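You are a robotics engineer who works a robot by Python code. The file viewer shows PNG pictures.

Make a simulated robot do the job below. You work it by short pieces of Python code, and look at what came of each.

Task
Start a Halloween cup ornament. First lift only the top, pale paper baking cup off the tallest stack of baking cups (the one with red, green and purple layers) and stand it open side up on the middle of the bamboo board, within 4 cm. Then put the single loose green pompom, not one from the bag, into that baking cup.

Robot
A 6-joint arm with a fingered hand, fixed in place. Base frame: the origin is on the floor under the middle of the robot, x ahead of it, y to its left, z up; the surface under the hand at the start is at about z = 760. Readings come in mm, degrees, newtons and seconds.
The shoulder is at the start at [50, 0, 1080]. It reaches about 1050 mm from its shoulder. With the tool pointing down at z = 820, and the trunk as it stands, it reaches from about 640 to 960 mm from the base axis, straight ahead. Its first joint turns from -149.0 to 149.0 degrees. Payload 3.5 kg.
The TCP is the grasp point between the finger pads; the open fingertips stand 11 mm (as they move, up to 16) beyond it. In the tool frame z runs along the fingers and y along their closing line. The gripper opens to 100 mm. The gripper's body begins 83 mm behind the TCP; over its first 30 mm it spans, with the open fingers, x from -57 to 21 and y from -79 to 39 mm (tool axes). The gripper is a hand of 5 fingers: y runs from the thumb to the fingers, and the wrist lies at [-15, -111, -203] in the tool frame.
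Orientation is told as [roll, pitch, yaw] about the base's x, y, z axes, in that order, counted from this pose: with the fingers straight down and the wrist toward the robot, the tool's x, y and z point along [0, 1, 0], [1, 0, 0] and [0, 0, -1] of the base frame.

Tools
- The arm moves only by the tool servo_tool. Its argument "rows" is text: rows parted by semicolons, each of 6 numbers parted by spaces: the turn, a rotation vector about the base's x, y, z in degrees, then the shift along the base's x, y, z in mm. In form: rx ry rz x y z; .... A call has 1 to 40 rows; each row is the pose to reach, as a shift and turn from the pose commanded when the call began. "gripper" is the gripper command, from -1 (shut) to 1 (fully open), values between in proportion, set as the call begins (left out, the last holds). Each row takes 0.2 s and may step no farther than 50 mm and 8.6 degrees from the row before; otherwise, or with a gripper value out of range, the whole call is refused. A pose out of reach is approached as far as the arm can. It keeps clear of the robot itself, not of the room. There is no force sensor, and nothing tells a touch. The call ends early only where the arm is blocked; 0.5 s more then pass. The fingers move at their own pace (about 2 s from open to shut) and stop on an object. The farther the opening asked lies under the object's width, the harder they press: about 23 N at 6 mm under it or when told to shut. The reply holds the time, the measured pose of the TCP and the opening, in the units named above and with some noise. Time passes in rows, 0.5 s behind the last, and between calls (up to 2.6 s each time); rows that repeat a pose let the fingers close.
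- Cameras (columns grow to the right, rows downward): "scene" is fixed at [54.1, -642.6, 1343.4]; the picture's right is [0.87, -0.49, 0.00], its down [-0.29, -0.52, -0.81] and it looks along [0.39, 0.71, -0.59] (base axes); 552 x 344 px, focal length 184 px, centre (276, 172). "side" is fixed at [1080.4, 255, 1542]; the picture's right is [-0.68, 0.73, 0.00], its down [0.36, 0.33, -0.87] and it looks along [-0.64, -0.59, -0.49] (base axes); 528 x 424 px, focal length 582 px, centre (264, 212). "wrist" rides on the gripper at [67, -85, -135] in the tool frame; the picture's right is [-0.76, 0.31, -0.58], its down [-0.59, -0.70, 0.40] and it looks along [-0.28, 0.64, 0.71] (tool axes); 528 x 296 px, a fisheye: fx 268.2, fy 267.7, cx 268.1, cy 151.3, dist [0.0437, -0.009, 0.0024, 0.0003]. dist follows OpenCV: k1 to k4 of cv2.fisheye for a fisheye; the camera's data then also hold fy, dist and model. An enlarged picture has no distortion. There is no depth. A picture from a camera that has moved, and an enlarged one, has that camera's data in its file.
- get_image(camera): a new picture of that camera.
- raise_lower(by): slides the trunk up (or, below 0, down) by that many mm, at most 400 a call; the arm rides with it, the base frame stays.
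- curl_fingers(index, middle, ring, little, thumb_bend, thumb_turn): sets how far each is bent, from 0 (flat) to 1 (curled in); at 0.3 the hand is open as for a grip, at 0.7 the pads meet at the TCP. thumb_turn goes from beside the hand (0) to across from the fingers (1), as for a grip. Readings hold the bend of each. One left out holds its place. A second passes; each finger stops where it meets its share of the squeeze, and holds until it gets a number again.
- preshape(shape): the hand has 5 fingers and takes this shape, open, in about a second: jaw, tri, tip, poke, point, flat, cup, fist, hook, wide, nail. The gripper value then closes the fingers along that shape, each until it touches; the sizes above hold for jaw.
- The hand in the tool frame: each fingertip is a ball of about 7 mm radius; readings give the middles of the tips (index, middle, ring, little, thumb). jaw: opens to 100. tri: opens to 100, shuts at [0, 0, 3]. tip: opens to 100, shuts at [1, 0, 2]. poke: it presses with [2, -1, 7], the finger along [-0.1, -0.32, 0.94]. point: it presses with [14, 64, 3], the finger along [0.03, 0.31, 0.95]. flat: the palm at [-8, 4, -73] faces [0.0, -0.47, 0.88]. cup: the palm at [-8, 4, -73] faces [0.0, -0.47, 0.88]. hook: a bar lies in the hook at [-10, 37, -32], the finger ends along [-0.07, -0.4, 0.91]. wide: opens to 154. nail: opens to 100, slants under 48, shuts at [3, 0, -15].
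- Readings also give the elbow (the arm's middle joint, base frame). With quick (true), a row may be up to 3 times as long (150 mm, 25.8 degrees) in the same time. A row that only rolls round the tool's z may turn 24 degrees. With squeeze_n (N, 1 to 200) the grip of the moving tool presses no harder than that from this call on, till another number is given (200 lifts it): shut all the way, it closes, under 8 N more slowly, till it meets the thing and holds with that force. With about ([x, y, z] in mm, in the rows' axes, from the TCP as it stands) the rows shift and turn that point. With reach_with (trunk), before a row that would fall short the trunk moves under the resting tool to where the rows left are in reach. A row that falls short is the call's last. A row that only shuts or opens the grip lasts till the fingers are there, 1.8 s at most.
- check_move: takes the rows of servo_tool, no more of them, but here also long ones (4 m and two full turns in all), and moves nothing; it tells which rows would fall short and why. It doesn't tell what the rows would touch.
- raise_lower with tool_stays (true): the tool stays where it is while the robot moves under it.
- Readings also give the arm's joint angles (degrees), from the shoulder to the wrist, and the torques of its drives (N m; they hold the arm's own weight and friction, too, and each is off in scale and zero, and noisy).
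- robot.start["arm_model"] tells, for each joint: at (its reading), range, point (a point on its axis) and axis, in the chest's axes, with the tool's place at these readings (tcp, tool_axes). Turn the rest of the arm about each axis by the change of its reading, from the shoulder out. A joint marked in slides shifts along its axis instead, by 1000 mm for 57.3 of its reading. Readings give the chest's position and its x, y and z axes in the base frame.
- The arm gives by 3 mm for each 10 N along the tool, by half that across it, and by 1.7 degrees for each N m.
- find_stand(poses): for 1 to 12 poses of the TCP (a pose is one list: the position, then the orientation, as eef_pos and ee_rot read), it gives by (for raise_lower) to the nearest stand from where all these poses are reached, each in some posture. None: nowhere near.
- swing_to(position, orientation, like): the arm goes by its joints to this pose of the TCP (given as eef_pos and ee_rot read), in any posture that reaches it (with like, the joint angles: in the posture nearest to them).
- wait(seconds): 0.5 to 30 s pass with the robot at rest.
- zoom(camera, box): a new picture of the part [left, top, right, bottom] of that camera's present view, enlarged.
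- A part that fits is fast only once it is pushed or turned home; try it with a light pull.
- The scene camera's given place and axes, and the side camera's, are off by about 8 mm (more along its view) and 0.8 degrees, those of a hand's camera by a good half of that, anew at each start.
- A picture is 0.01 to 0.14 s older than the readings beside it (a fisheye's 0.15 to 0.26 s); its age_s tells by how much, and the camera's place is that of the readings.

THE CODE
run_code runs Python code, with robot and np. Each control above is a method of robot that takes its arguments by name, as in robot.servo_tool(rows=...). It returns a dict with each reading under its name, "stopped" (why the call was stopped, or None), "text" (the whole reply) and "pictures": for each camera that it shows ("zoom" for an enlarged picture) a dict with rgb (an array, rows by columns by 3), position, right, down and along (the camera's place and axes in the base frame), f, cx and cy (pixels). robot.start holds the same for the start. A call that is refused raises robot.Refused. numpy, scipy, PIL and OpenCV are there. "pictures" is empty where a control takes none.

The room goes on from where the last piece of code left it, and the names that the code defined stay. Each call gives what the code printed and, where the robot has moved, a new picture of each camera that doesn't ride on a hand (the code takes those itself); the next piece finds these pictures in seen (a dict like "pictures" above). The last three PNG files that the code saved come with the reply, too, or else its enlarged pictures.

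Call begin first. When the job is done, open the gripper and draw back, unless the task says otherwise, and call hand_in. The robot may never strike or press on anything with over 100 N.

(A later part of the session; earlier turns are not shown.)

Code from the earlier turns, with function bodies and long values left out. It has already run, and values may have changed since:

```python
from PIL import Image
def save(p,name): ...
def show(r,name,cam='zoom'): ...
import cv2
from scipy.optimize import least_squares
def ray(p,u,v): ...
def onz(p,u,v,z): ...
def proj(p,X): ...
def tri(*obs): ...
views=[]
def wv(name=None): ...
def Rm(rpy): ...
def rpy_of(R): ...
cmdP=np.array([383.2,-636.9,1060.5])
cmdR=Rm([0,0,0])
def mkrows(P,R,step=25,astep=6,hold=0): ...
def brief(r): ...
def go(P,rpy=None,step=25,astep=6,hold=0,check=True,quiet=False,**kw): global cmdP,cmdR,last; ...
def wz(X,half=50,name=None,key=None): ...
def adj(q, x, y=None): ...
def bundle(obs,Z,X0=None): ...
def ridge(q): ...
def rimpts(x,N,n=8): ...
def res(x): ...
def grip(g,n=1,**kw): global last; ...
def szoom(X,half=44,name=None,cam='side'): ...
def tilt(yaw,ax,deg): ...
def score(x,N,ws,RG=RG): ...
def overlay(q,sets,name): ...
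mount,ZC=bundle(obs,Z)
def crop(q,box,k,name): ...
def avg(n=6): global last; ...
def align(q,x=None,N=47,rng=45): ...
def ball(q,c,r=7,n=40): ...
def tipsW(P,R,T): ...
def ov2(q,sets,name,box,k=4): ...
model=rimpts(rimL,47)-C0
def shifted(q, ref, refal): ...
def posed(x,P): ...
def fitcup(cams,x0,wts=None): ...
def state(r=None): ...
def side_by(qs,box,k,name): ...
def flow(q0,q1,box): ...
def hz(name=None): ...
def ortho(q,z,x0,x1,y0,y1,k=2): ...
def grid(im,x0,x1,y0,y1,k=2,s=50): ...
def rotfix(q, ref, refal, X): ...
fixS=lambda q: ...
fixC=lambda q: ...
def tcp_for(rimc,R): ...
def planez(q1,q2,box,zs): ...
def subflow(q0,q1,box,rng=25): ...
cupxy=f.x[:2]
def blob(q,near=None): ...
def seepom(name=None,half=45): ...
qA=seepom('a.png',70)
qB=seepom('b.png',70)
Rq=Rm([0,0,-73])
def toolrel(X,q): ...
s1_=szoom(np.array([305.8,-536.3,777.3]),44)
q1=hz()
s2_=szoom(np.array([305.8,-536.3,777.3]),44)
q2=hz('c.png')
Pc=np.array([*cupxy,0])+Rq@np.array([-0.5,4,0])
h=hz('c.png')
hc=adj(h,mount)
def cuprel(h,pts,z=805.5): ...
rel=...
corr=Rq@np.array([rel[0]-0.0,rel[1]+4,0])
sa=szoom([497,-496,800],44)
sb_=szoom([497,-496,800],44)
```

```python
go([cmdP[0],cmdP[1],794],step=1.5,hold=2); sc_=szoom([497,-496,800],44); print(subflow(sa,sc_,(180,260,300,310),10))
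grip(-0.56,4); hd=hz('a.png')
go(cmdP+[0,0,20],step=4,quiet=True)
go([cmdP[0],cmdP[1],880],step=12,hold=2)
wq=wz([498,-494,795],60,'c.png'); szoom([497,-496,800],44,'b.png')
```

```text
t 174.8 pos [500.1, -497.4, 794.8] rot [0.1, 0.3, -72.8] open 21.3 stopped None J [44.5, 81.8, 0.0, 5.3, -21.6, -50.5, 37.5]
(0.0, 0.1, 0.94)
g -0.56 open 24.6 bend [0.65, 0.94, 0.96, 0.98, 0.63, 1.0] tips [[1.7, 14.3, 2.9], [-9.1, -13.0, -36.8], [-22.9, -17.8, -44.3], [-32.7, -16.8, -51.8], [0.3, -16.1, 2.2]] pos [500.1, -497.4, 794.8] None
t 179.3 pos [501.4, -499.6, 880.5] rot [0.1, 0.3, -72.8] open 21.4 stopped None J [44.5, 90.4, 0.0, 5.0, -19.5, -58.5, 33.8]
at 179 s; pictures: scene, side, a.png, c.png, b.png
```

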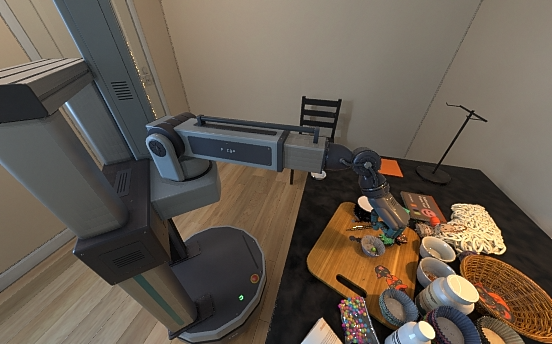

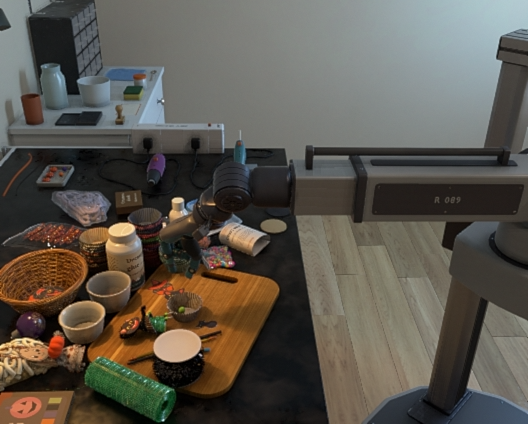

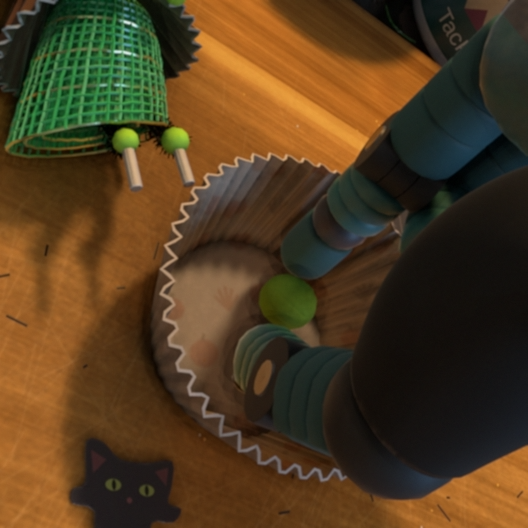

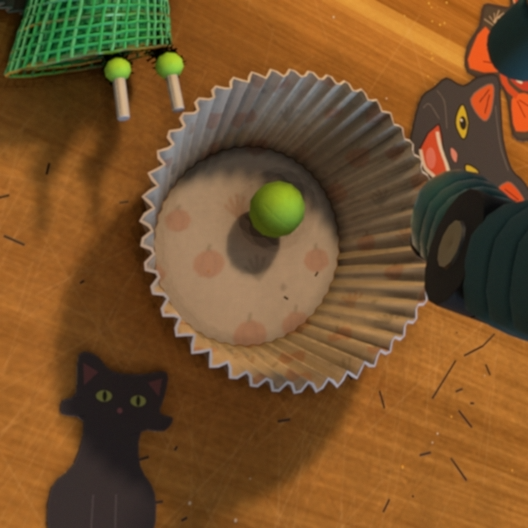

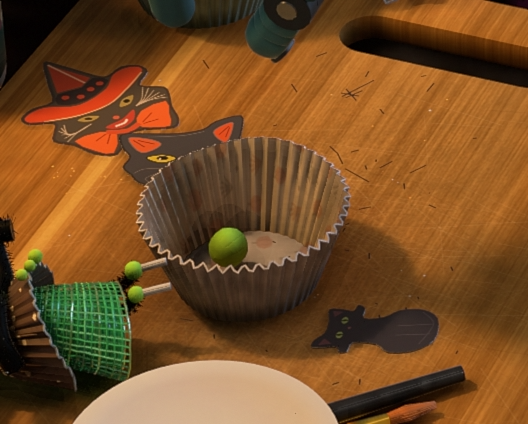

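```python
go([400,-560,930],[0,0,-100],step=20,quiet=True)
go([250,-600,945],[0,0,-130],step=20,hold=2)
n1=adj(wz([280,-620,775],100,'a.png'),mount)
sn=fixS(robot.zoom(camera='side',box=[165,195,295,299])['pictures']['zoom'])
B=(180,420,-760,-510)
old=[v for v in views]; print([(i,v['eef'],v['rot']) for i,v in enumerate(views)])
Image.fromarray(np.hstack([grid(ortho(q,772,*B,k=2.5),*B,k=2.5,s=20) for q in (adj(qA['full'],mount),n1)])).save('b.png')
Image.fromarray(np.hstack([grid(ortho(q,772,*B,k=2.5),*B,k=2.5,s=20) for q in (adj(qB['full'],mount),sn)])).save('c.png')
```

```text
t 183.2 pos [251.1, -598.2, 946.0] rot [0.1, 0.1, -129.9] open 21.4 stopped None J [62.5, 97.0, 0.0, 5.2, -34.1, -82.4, 67.7]
[(0, array([ 383.2, -636.9, 1060.5]), array([ 0. , -0.1,  0.1])), (1, array([ 399.9, -689.1, 1060.2]), array([ -0.1,  -0.2, -90. ])), (2, array([ 426.3, -714. , 1000.6]), array([  0. ,   0.1, -90.1])), (3, array([ 489.5, -499.2,  900.6]), array([  0.8,  11.1, -90. ])), (4, array([ 489.9, -499.9,  844.6]), array([  0.8,  11.1, -90. ])), (5, array([ 150.7, -523.3,  819.2]), array([   0. ,   -0.1, -160.1])), (6, array([ 181.2, -524.5,  860. ]), array([   0. ,   -0.1, -160.1])), (7, array([ 306. , -534.3,  774.8]), array([  0.1,   0.2, -72.8]))]
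at 183 s; pictures: scene, side, a.png, b.png, c.png
```

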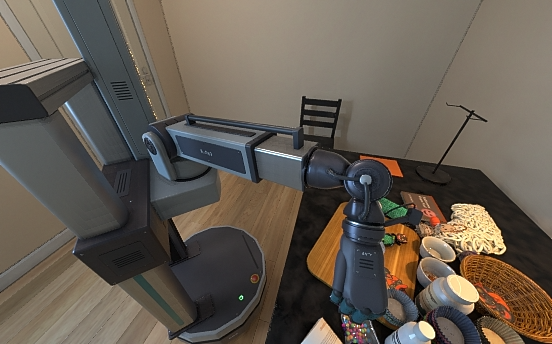

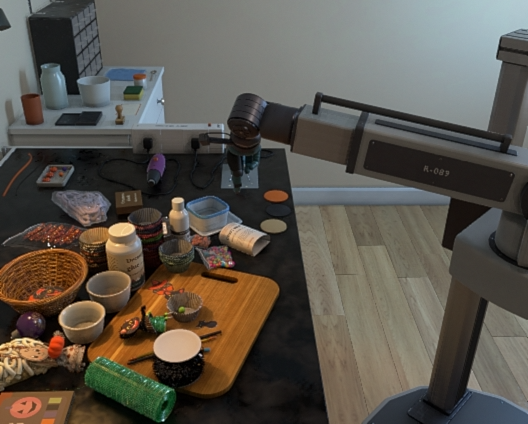

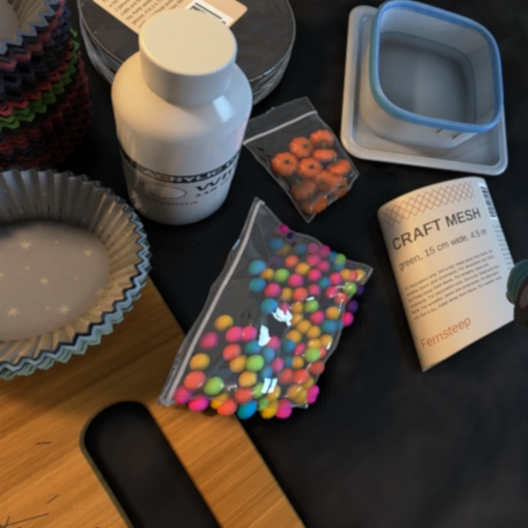

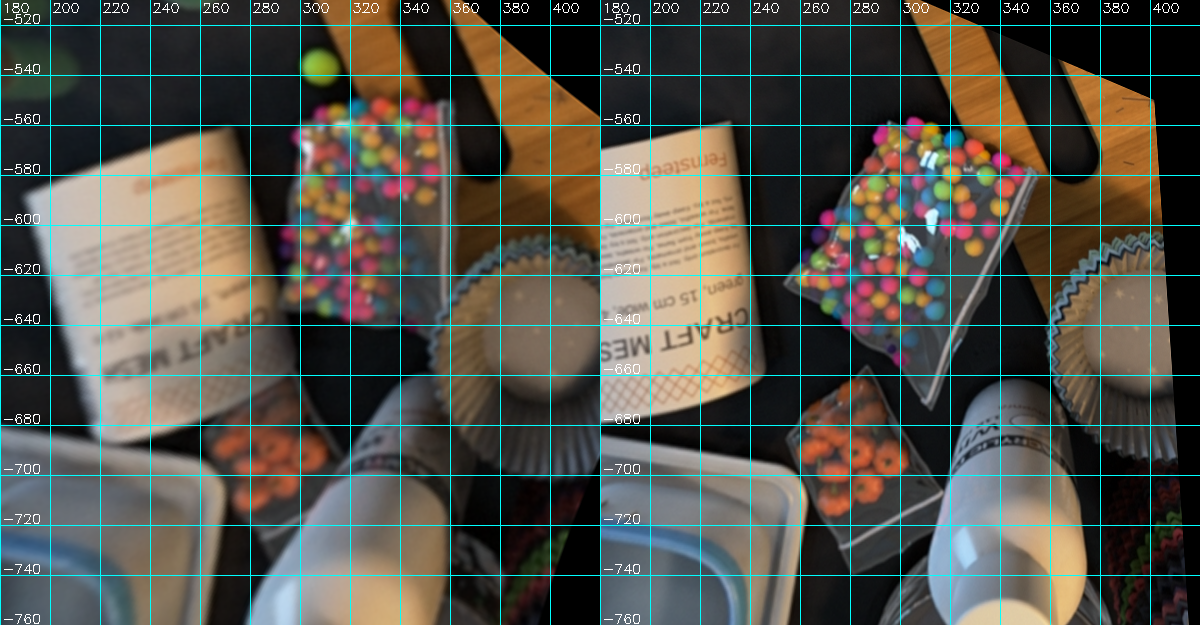

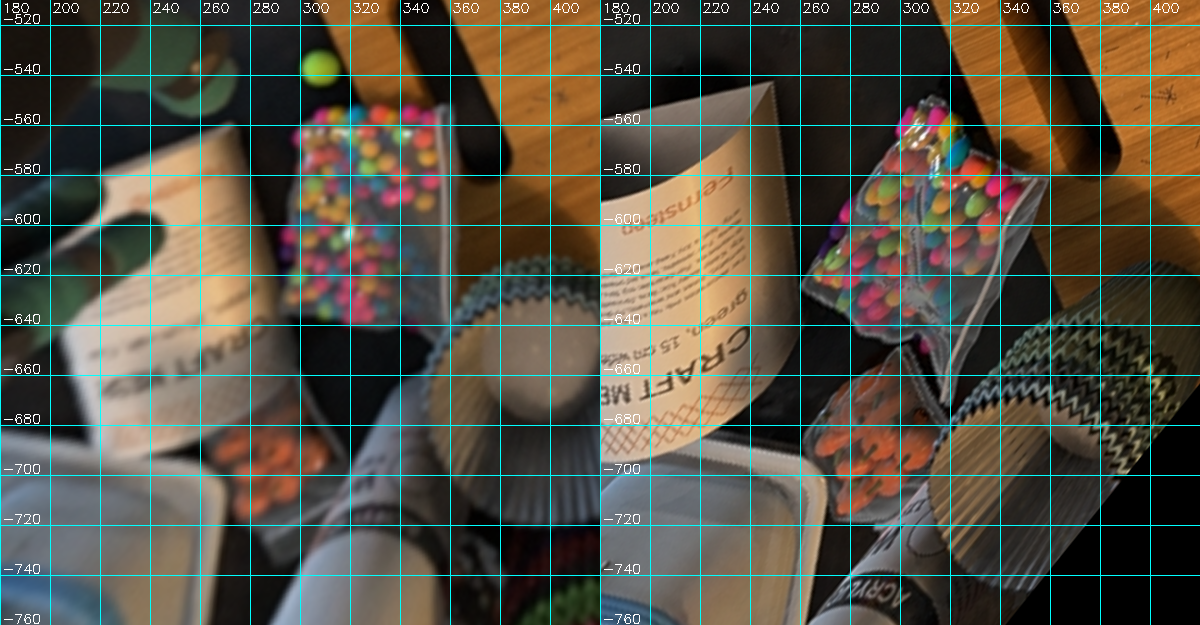

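```python
last=robot.preshape(shape='poke'); print(last['fingertips'],last['bend'])
go([225,-615,900],[0,0,-140],step=20,hold=2)
n2=adj(wz([250,-620,775],110,'a.png'),mount)
sn2=fixS(robot.zoom(camera='side',box=[185,165,295,280])['pictures']['zoom']); save(sn2,'b.png')
cn2=fixC(robot.zoom(camera='scene',box=[285,270,403,344])['pictures']['zoom']); save(cn2,'c.png')
print(last['fingertips'])
```

```text
[[3.9, 4.8, 1.0], [-9.8, -8.8, -27.8], [-23.8, -15.6, -35.1], [-37.1, -12.5, -37.6], [12.6, 0.7, -34.6]] [0.72, 0.88, 0.9, 0.89, 1.0, 0.92]
t 186.2 pos [224.8, -614.7, 901.1] rot [0.0, 0.0, -140.2] open 0.0 stopped None J [64.6, 92.4, 0.0, 6.2, -35.9, -83.3, 76.9]
[[2.3, 1.5, 0.0], [-8.5, -12.0, -34.0], [-23.0, -17.2, -41.7], [-34.6, -16.6, -47.9], [5.8, -2.6, -39.4]]
at 186 s; pictures: scene, side, a.png, b.png, c.png
```

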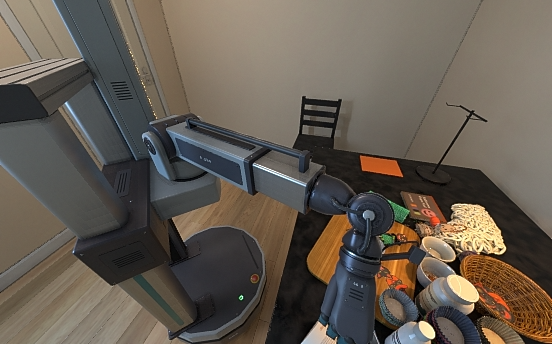

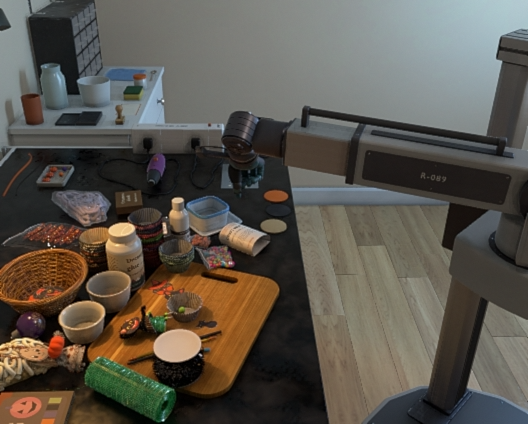

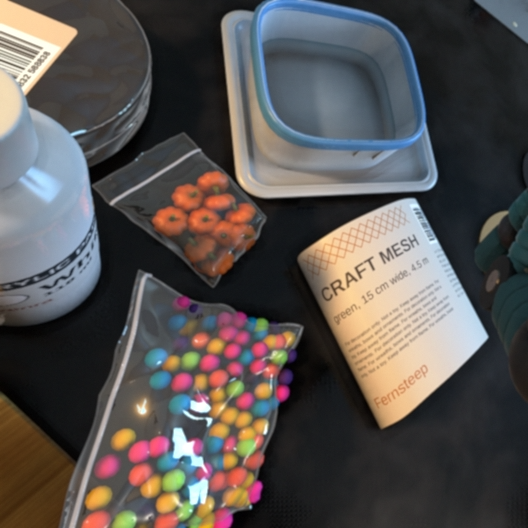

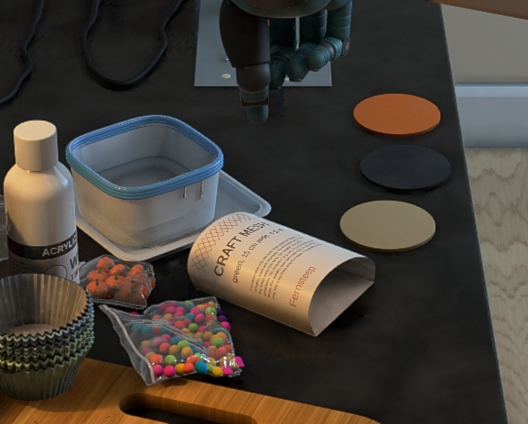

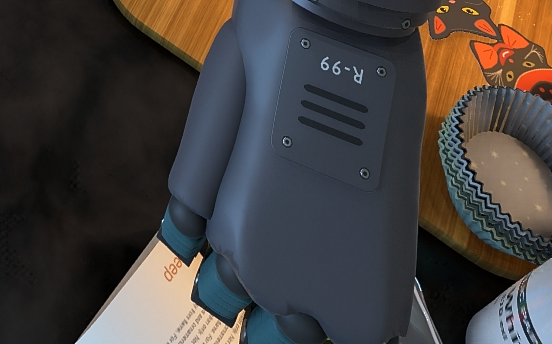

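```python
# align the side view on a nearby mark seen by both wrist views
for nm,a,b,s in [('label near right',(423,371),(381,429),(316,336)),('label near left',None,(488,337),(375,277)),('label far left',(484,179),(414,198),None),('label far right',(377,207),(298,257),None),
   ('bag far left',(373,268),(304,326),(216,297)),('bag far zip',(258,197),(140,270),(99,306)),('bag near zip',(160,403),None,(148,385)),('blue bead',(248,410),None,(204,367)),('pumpkin bag corner',(309,223),(214,288),(143,307)),('purple',(283,231),(183,303),None)]:
    o=[(q,*uv) for q,uv in ((n1,a),(n2,b),(sn2,s)) if uv]; print(nm,tri(*o))
for z in (760,770,780,790): print(z,onz(sn2,316,336,z),onz(sn2,375,277,z),onz(sn2,372,259,z),onz(n2,488,337,z))
B=(120,380,-720,-520)
Image.fromarray(grid(ortho(n2,768,*B,k=4),*B,k=4,s=20)).save('a.png')
```

```text
label near right (array([ 228.9, -557.9,  757. ]), [2.9, 1.1, 2.5])
label near left (array([ 150.2, -575.5,  760.9]), [4.4, 4.4])
label far left (array([ 165.6, -676.1,  772.2]), [2.3, 2.3])
label far right (array([ 259.1, -652.2,  808.1]), [1.0, 1.0])
bag far left (array([ 254.9, -624.4,  770. ]), [2.6, 1.0, 2.5])
bag far zip (array([ 313.4, -675.1,  767.5]), [2.9, 1.7, 2.5])
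bag near zip (array([ 356.3, -580.3,  771.3]), [2.5, 2.5])
blue bead (array([ 322.6, -566.3,  774.6]), [1.7, 1.7])
pumpkin bag corner (array([ 287.3, -658.8,  762. ]), [3.5, 1.7, 4.0])
purple (array([ 302.8, -650.4,  782.8]), [1.2, 1.2])
760 [ 235.23 -554.87  760.  ] [ 155.37 -575.21  760.  ] [ 139.46 -592.43  760.  ] [ 144.58 -573.62  760.  ]
770 [ 246.03 -544.51  770.  ] [ 167.2  -564.59  770.  ] [ 151.49 -581.59  770.  ] [ 151.39 -575.02  770.  ]
780 [ 256.84 -534.16  780.  ] [ 179.03 -553.97  780.  ] [ 163.53 -570.75  780.  ] [ 158.2  -576.42  780.  ]
790 [ 267.65 -523.8   790.  ] [ 190.86 -543.36  790.  ] [ 175.56 -559.92  790.  ] [ 165.01 -577.82  790.  ]
at 186 s; pictures: a.png
```

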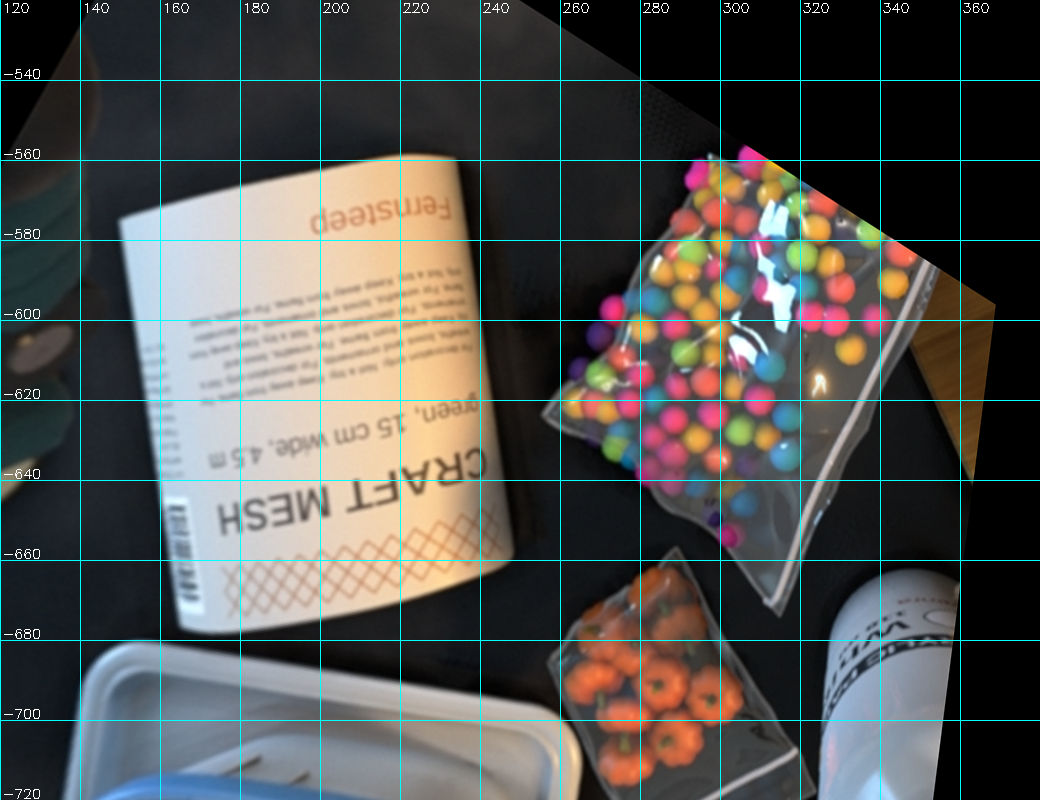

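```python
Rk=Rm([0,0,-120]); tipT=np.array([2.2,1.0,0])
def tipgo(x,y,z,R=None,**kw):
    R=cmdR if R is None else R
    return go(np.array([x,y,z])-R@tipT,R,**kw)
def bagview(name,k=3,B=(200,400,-700,-520),z=770):
    s=fixS(robot.zoom(camera='side',box=[180,215,268,286])['pictures']['zoom'])
    w=adj(wz([300,-610,770],120),mount)
    o=grid(ortho(w,z,*B,k=k),*B,k=k,s=20); im=cv2.resize(s['rgb'],(int(528*o.shape[0]/424),o.shape[0]))
    Image.fromarray(np.hstack([o,im])).save(name); return w,s
tipgo(260,-646,850,Rk,step=15,quiet=True)
tipgo(260,-646,795,step=8,hold=2); bagview('a.png')
tipgo(260,-646,771.5,step=3,hold=2); bagview('b.png')
```

```text
t 189.6 pos [259.7, -643.6, 795.0] rot [0.0, 0.2, -119.9] open 0.0 stopped None J [64.9, 82.2, 0.0, 7.0, -33.4, -63.3, 65.4]
t 191.7 pos [259.2, -643.6, 772.3] rot [0.0, 0.1, -119.9] open 0.0 stopped None J [64.9, 80.0, 0.0, 7.2, -34.1, -61.5, 66.7]
at 192 s; pictures: scene, side, a.png, b.png
```

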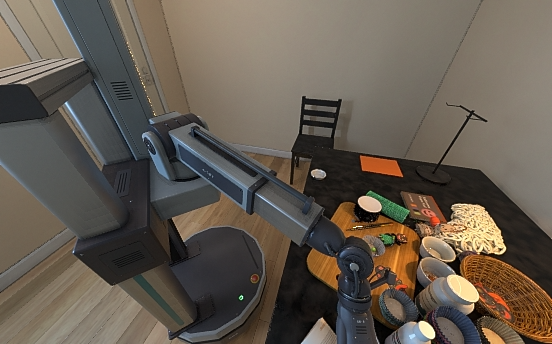

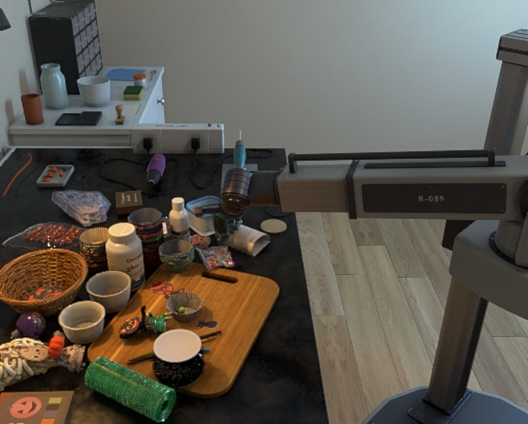

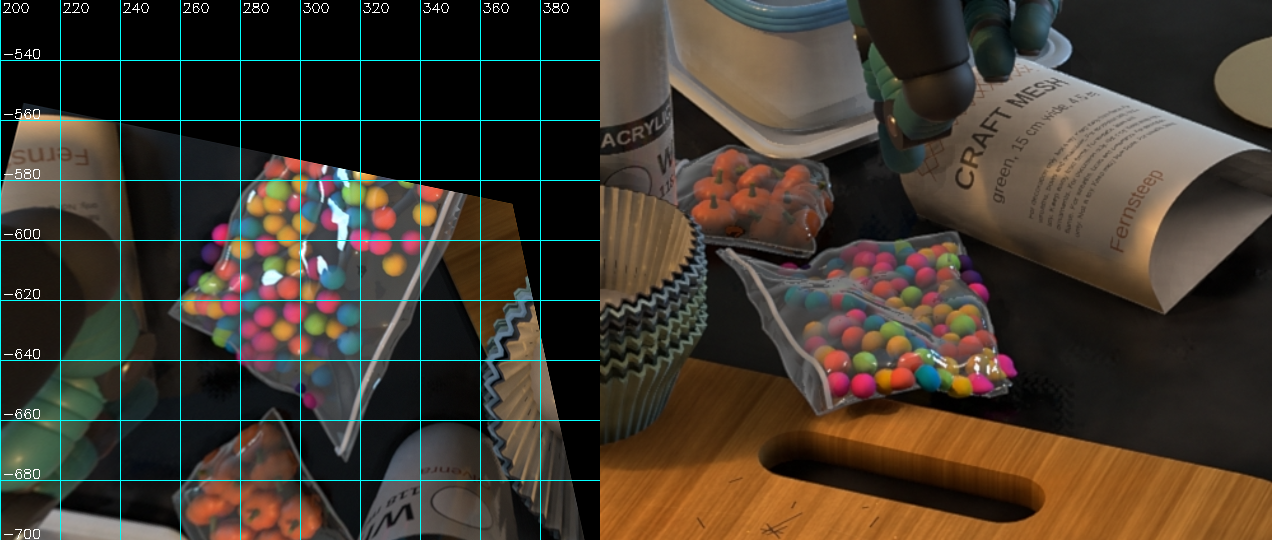

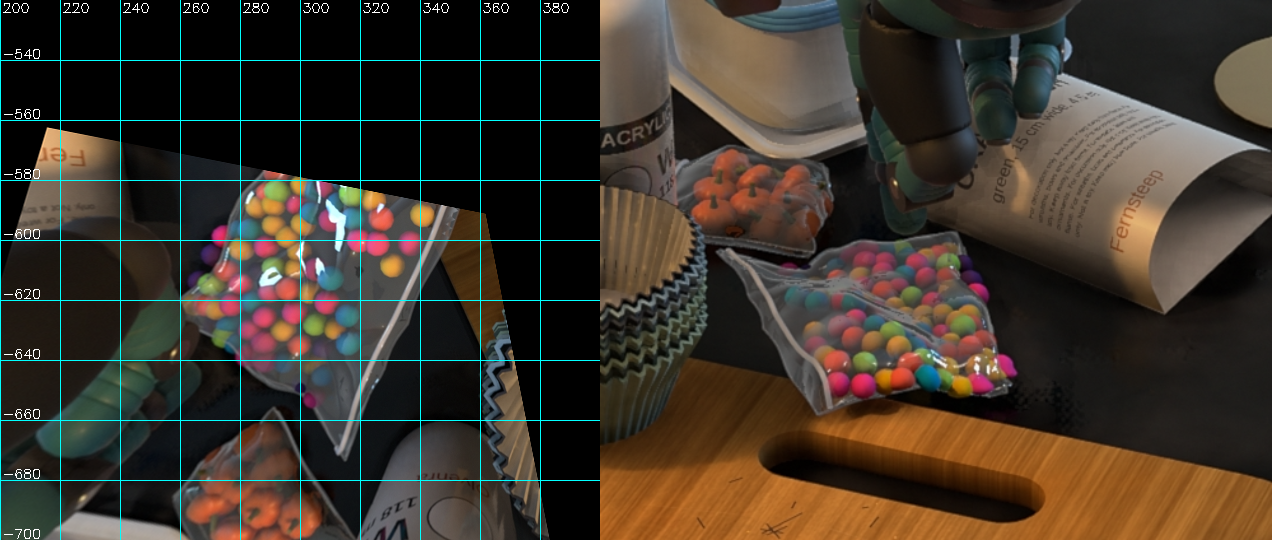

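```python
tipgo(269,-638,771,step=2,hold=2); bagview('a.png')
tipgo(276,-633,771,step=2,hold=2); bagview('b.png')
```

```text
t 193.6 pos [268.1, -635.2, 771.6] rot [0.0, 0.1, -119.9] open 0.0 stopped None J [63.8, 79.9, 0.0, 7.0, -34.4, -62.0, 67.8]
t 195.2 pos [275.7, -630.9, 771.1] rot [0.1, 0.1, -119.9] open 0.0 stopped None J [62.9, 79.9, 0.0, 6.9, -34.6, -62.5, 68.6]
at 195 s; pictures: scene, side, a.png, b.png
```

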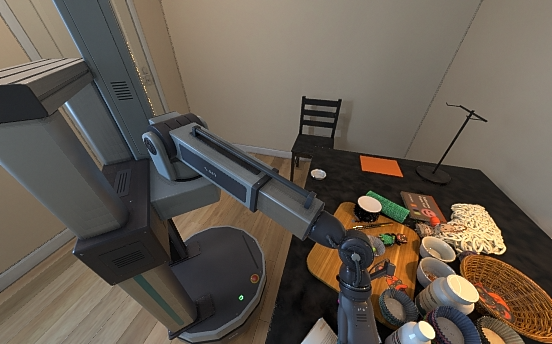

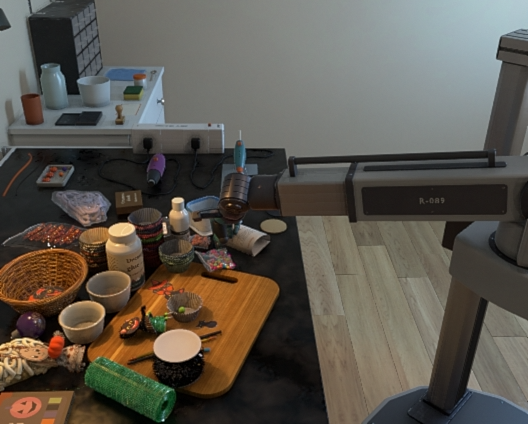

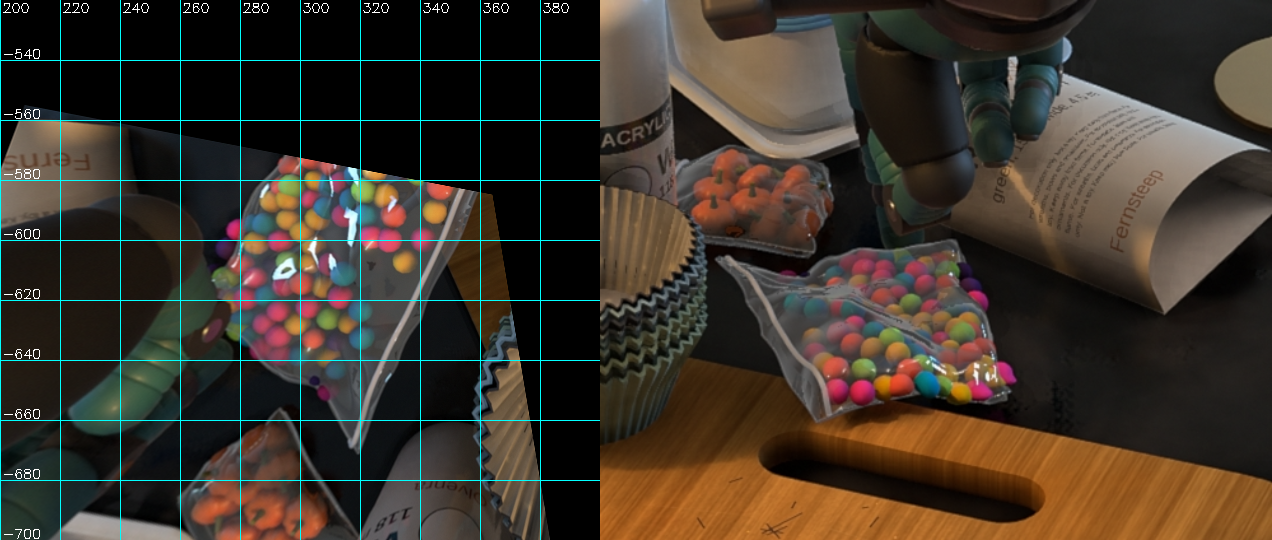

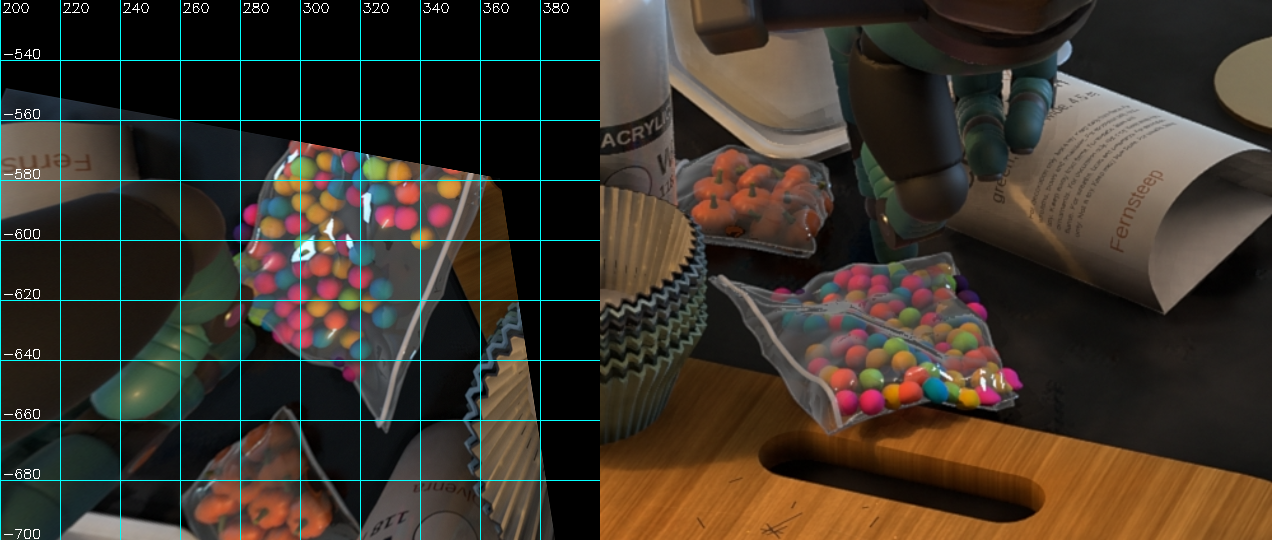

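```python
tipgo(284,-629,771,step=2,hold=2); bagview('a.png')
tipgo(276,-637,771,step=3,quiet=True); tipgo(276,-637,805,step=8,quiet=True); tipgo(250,-605,830,step=12,hold=2); bagview('b.png')
```

```text
t 196.7 pos [283.0, -627.8, 771.3] rot [0.0, 0.2, -119.9] open 0.0 stopped None J [62.1, 79.9, 0.0, 6.9, -34.8, -62.9, 69.3]
t 201.0 pos [248.9, -603.5, 830.1] rot [0.1, 0.1, -119.9] open 0.0 stopped None J [64.1, 85.2, 0.0, 4.4, -32.9, -66.2, 64.3]
at 201 s; pictures: scene, side, a.png, b.png
```

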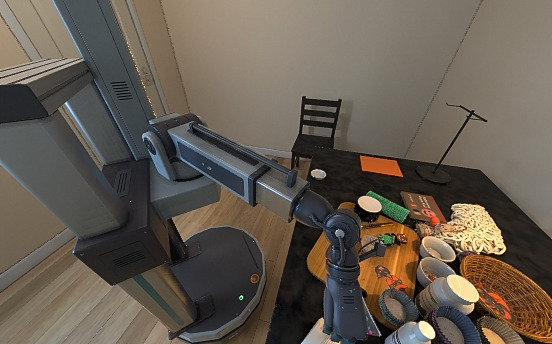

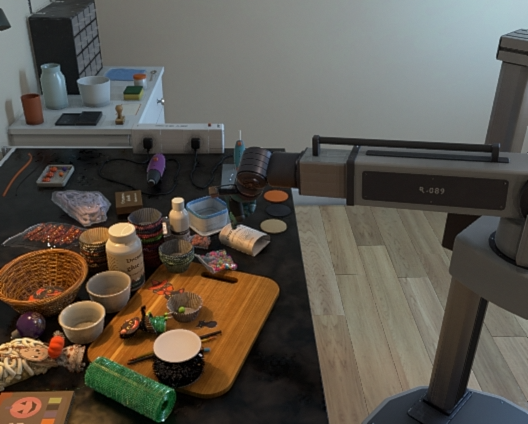

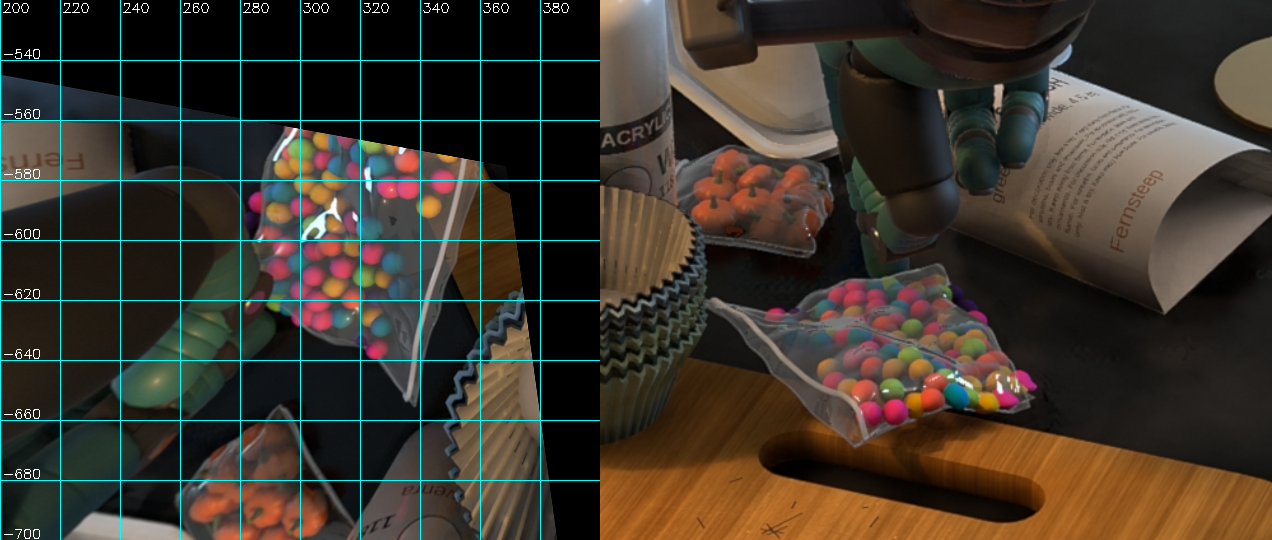

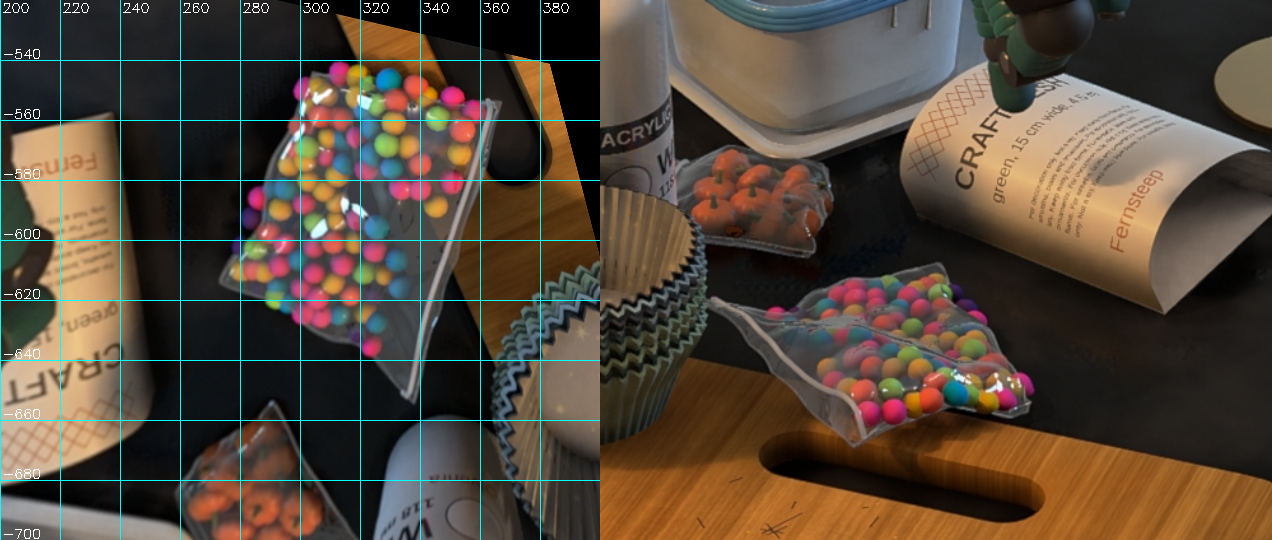

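```python
tipgo(263,-603,800,step=10,quiet=True); tipgo(263,-603,770.5,step=3,hold=1)
tipgo(277,-609,770.5,step=2,hold=2); bagview('a.png')
tipgo(283,-613,770.5,step=2,hold=2); bagview('b.png')
```

```text
t 204.5 pos [263.5, -601.3, 770.7] rot [0.1, 0.2, -119.9] open 0.0 stopped None J [62.7, 79.3, 0.0, 5.1, -34.8, -62.1, 69.2]
t 206.6 pos [276.5, -607.6, 771.1] rot [0.0, 0.1, -119.9] open 0.0 stopped None J [61.8, 79.5, 0.0, 5.7, -35.0, -62.8, 69.9]
t 207.9 pos [281.9, -610.3, 770.0] rot [0.1, 0.2, -119.9] open 0.0 stopped None J [61.5, 79.6, 0.0, 6.1, -35.0, -63.0, 70.1]
at 208 s; pictures: scene, side, a.png, b.png
```

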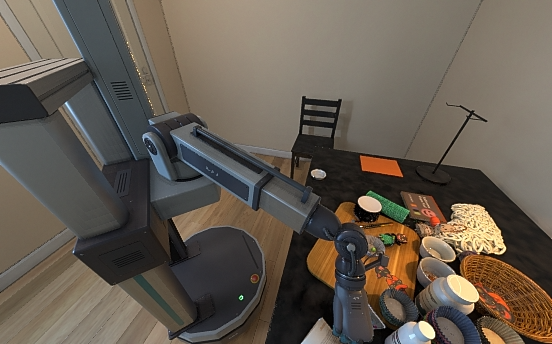

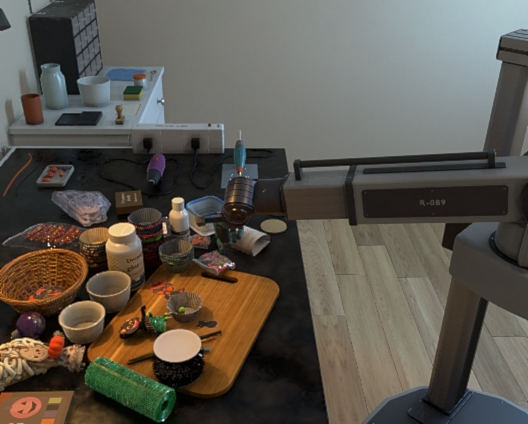

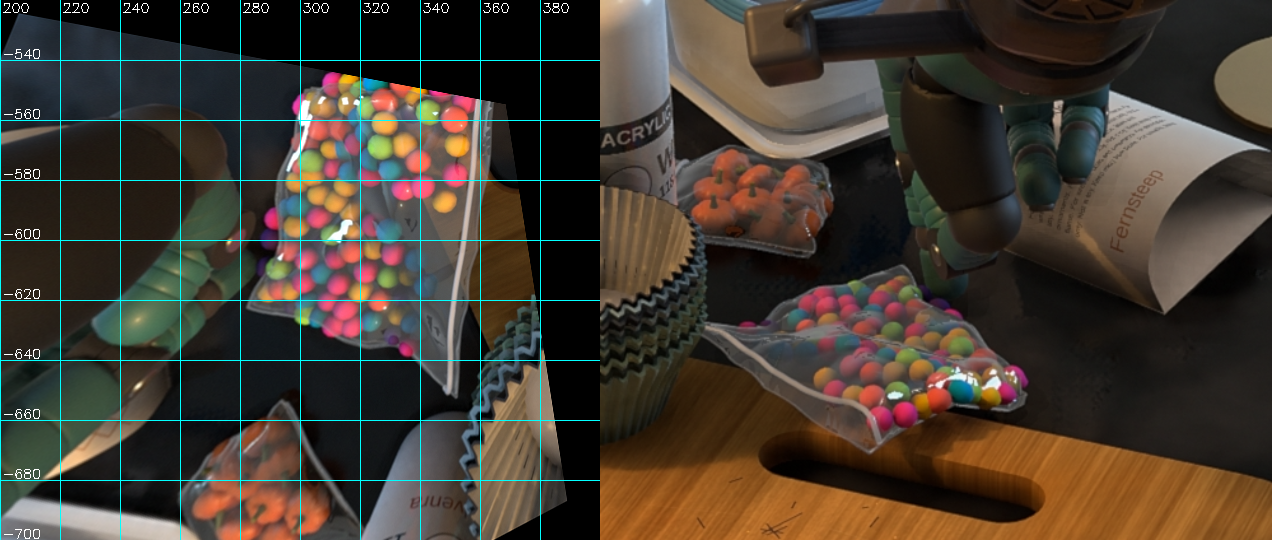

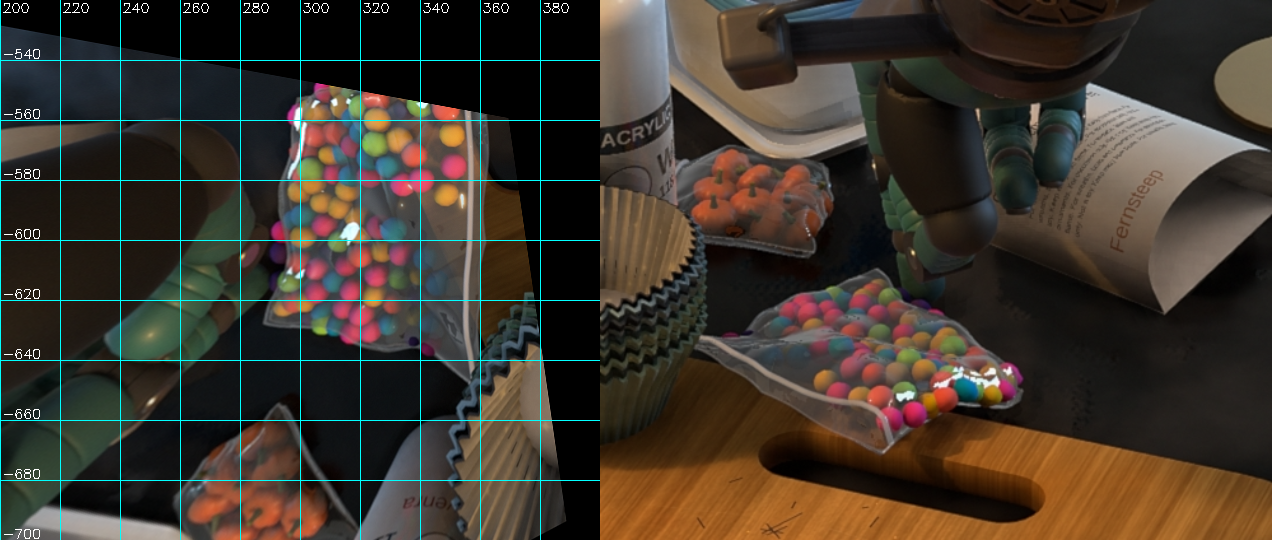

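```python
tipgo(273,-610,770.5,step=3,quiet=True); tipgo(273,-610,840,step=10,quiet=True)
print('disc',onz(sn2,388,225,763),onz(sn2,340,225,763),onz(sn2,388,250,763))
Rl=Rm([0,0,-150])
tipgo(143,-626,840,Rl,step=15,quiet=True)
tipgo(143,-626,795,step=8,quiet=True); tipgo(143,-626,773,step=3,hold=2)
def labview(name,k=2.5,B=(100,340,-720,-520),z=768):
    s=fixS(robot.zoom(camera='side',box=[195,190,295,270])['pictures']['zoom'])
    w=adj(robot.get_image(camera='wrist')['pictures']['wrist'],mount)
    o=grid(ortho(w,z,*B,k=k),*B,k=k,s=20); im=cv2.resize(s['rgb'],(int(528*o.shape[0]/424),o.shape[0]))
    Image.fromarray(np.hstack([o,im])).save(name); return w,s
labview('a.png')
tipgo(163,-624,773,step=2,hold=2); labview('b.png')
```

```text
disc [ 101.45 -611.67  763.  ] [ 124.62 -636.56  763.  ] [ 126.7  -589.03  763.  ]
t 217.0 pos [144.2, -621.9, 772.2] rot [0.2, 0.3, -150.1] open 0.0 stopped None J [71.7, 79.9, 0.0, 6.4, -37.4, -74.9, 86.9]
t 219.7 pos [165.4, -621.3, 772.8] rot [0.2, 0.3, -150.1] open 0.0 stopped None J [69.7, 80.0, 0.0, 6.7, -37.5, -76.2, 88.5]
at 220 s; pictures: scene, side, a.png, b.png
```

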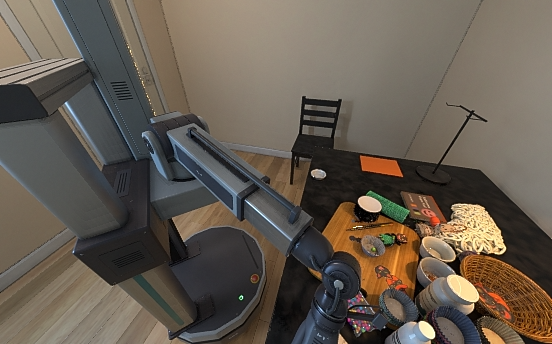

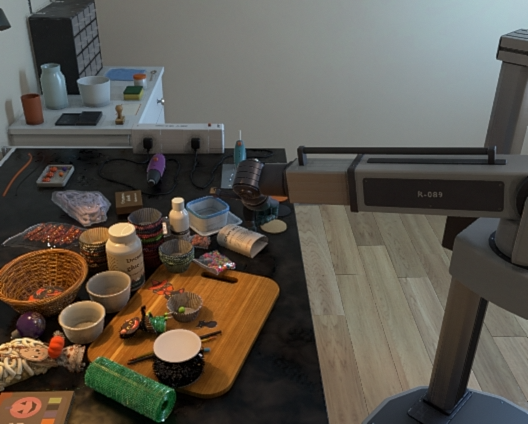

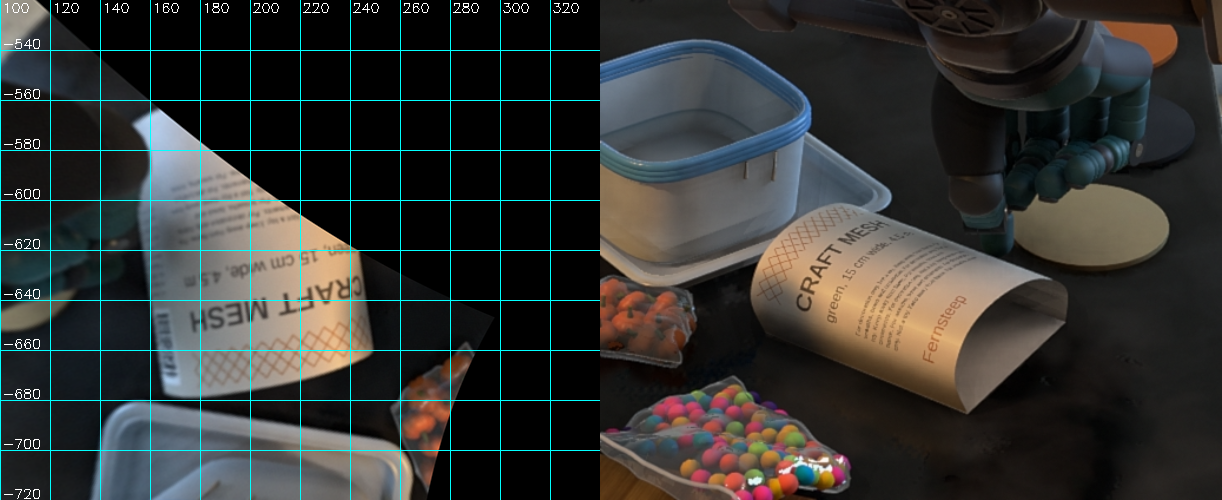

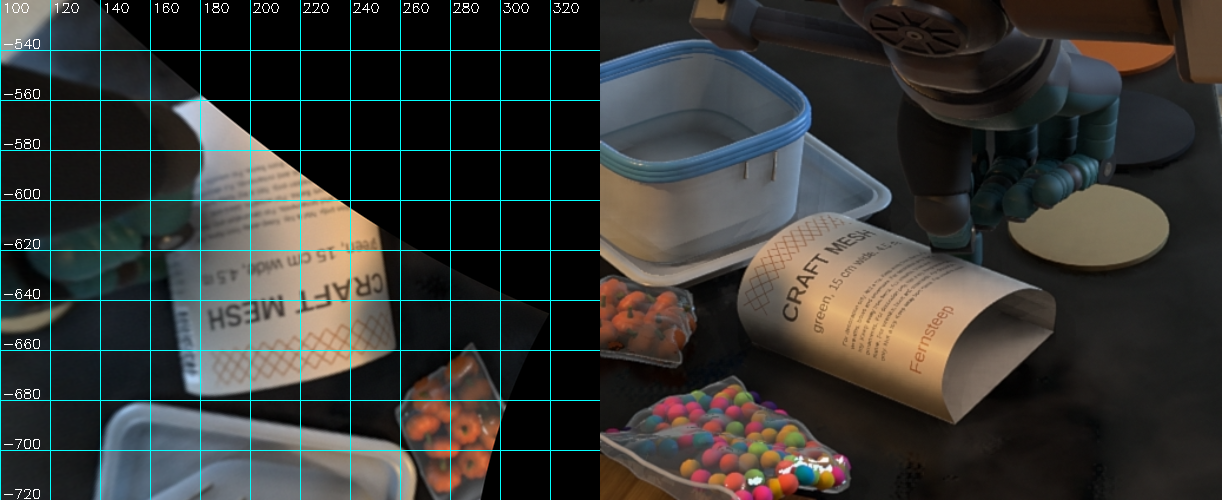

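```python
tipgo(175,-622,773,step=2,hold=2); labview('a.png')
tipgo(186,-620,773,step=2,hold=2); labview('b.png')
tipgo(178,-621,773,step=3,quiet=True); tipgo(178,-621,850,step=10,quiet=True)
go([250,-600,945],[0,0,-130],step=20,hold=2)
n3=adj(wz([280,-620,775],110),mount)
B=(180,420,-760,-510)
Image.fromarray(np.hstack([grid(ortho(q,772,*B,k=2.5),*B,k=2.5,s=20) for q in (adj(qA['full'],mount),n3)])).save('c.png')
```

```text
t 221.6 pos [176.8, -618.8, 772.3] rot [0.2, 0.3, -150.1] open 0.0 stopped None J [68.6, 80.0, 0.0, 6.8, -37.5, -76.9, 89.3]
t 223.3 pos [186.5, -617.1, 774.5] rot [0.2, 0.3, -150.1] open 0.0 stopped None J [67.6, 80.2, 0.0, 7.0, -37.5, -77.6, 90.0]
t 228.1 pos [251.4, -599.1, 943.9] rot [0.0, 0.1, -129.8] open 0.0 stopped None J [62.5, 96.8, 0.0, 5.3, -34.1, -82.2, 67.6]
at 228 s; pictures: scene, side, a.png, b.png, c.png
```

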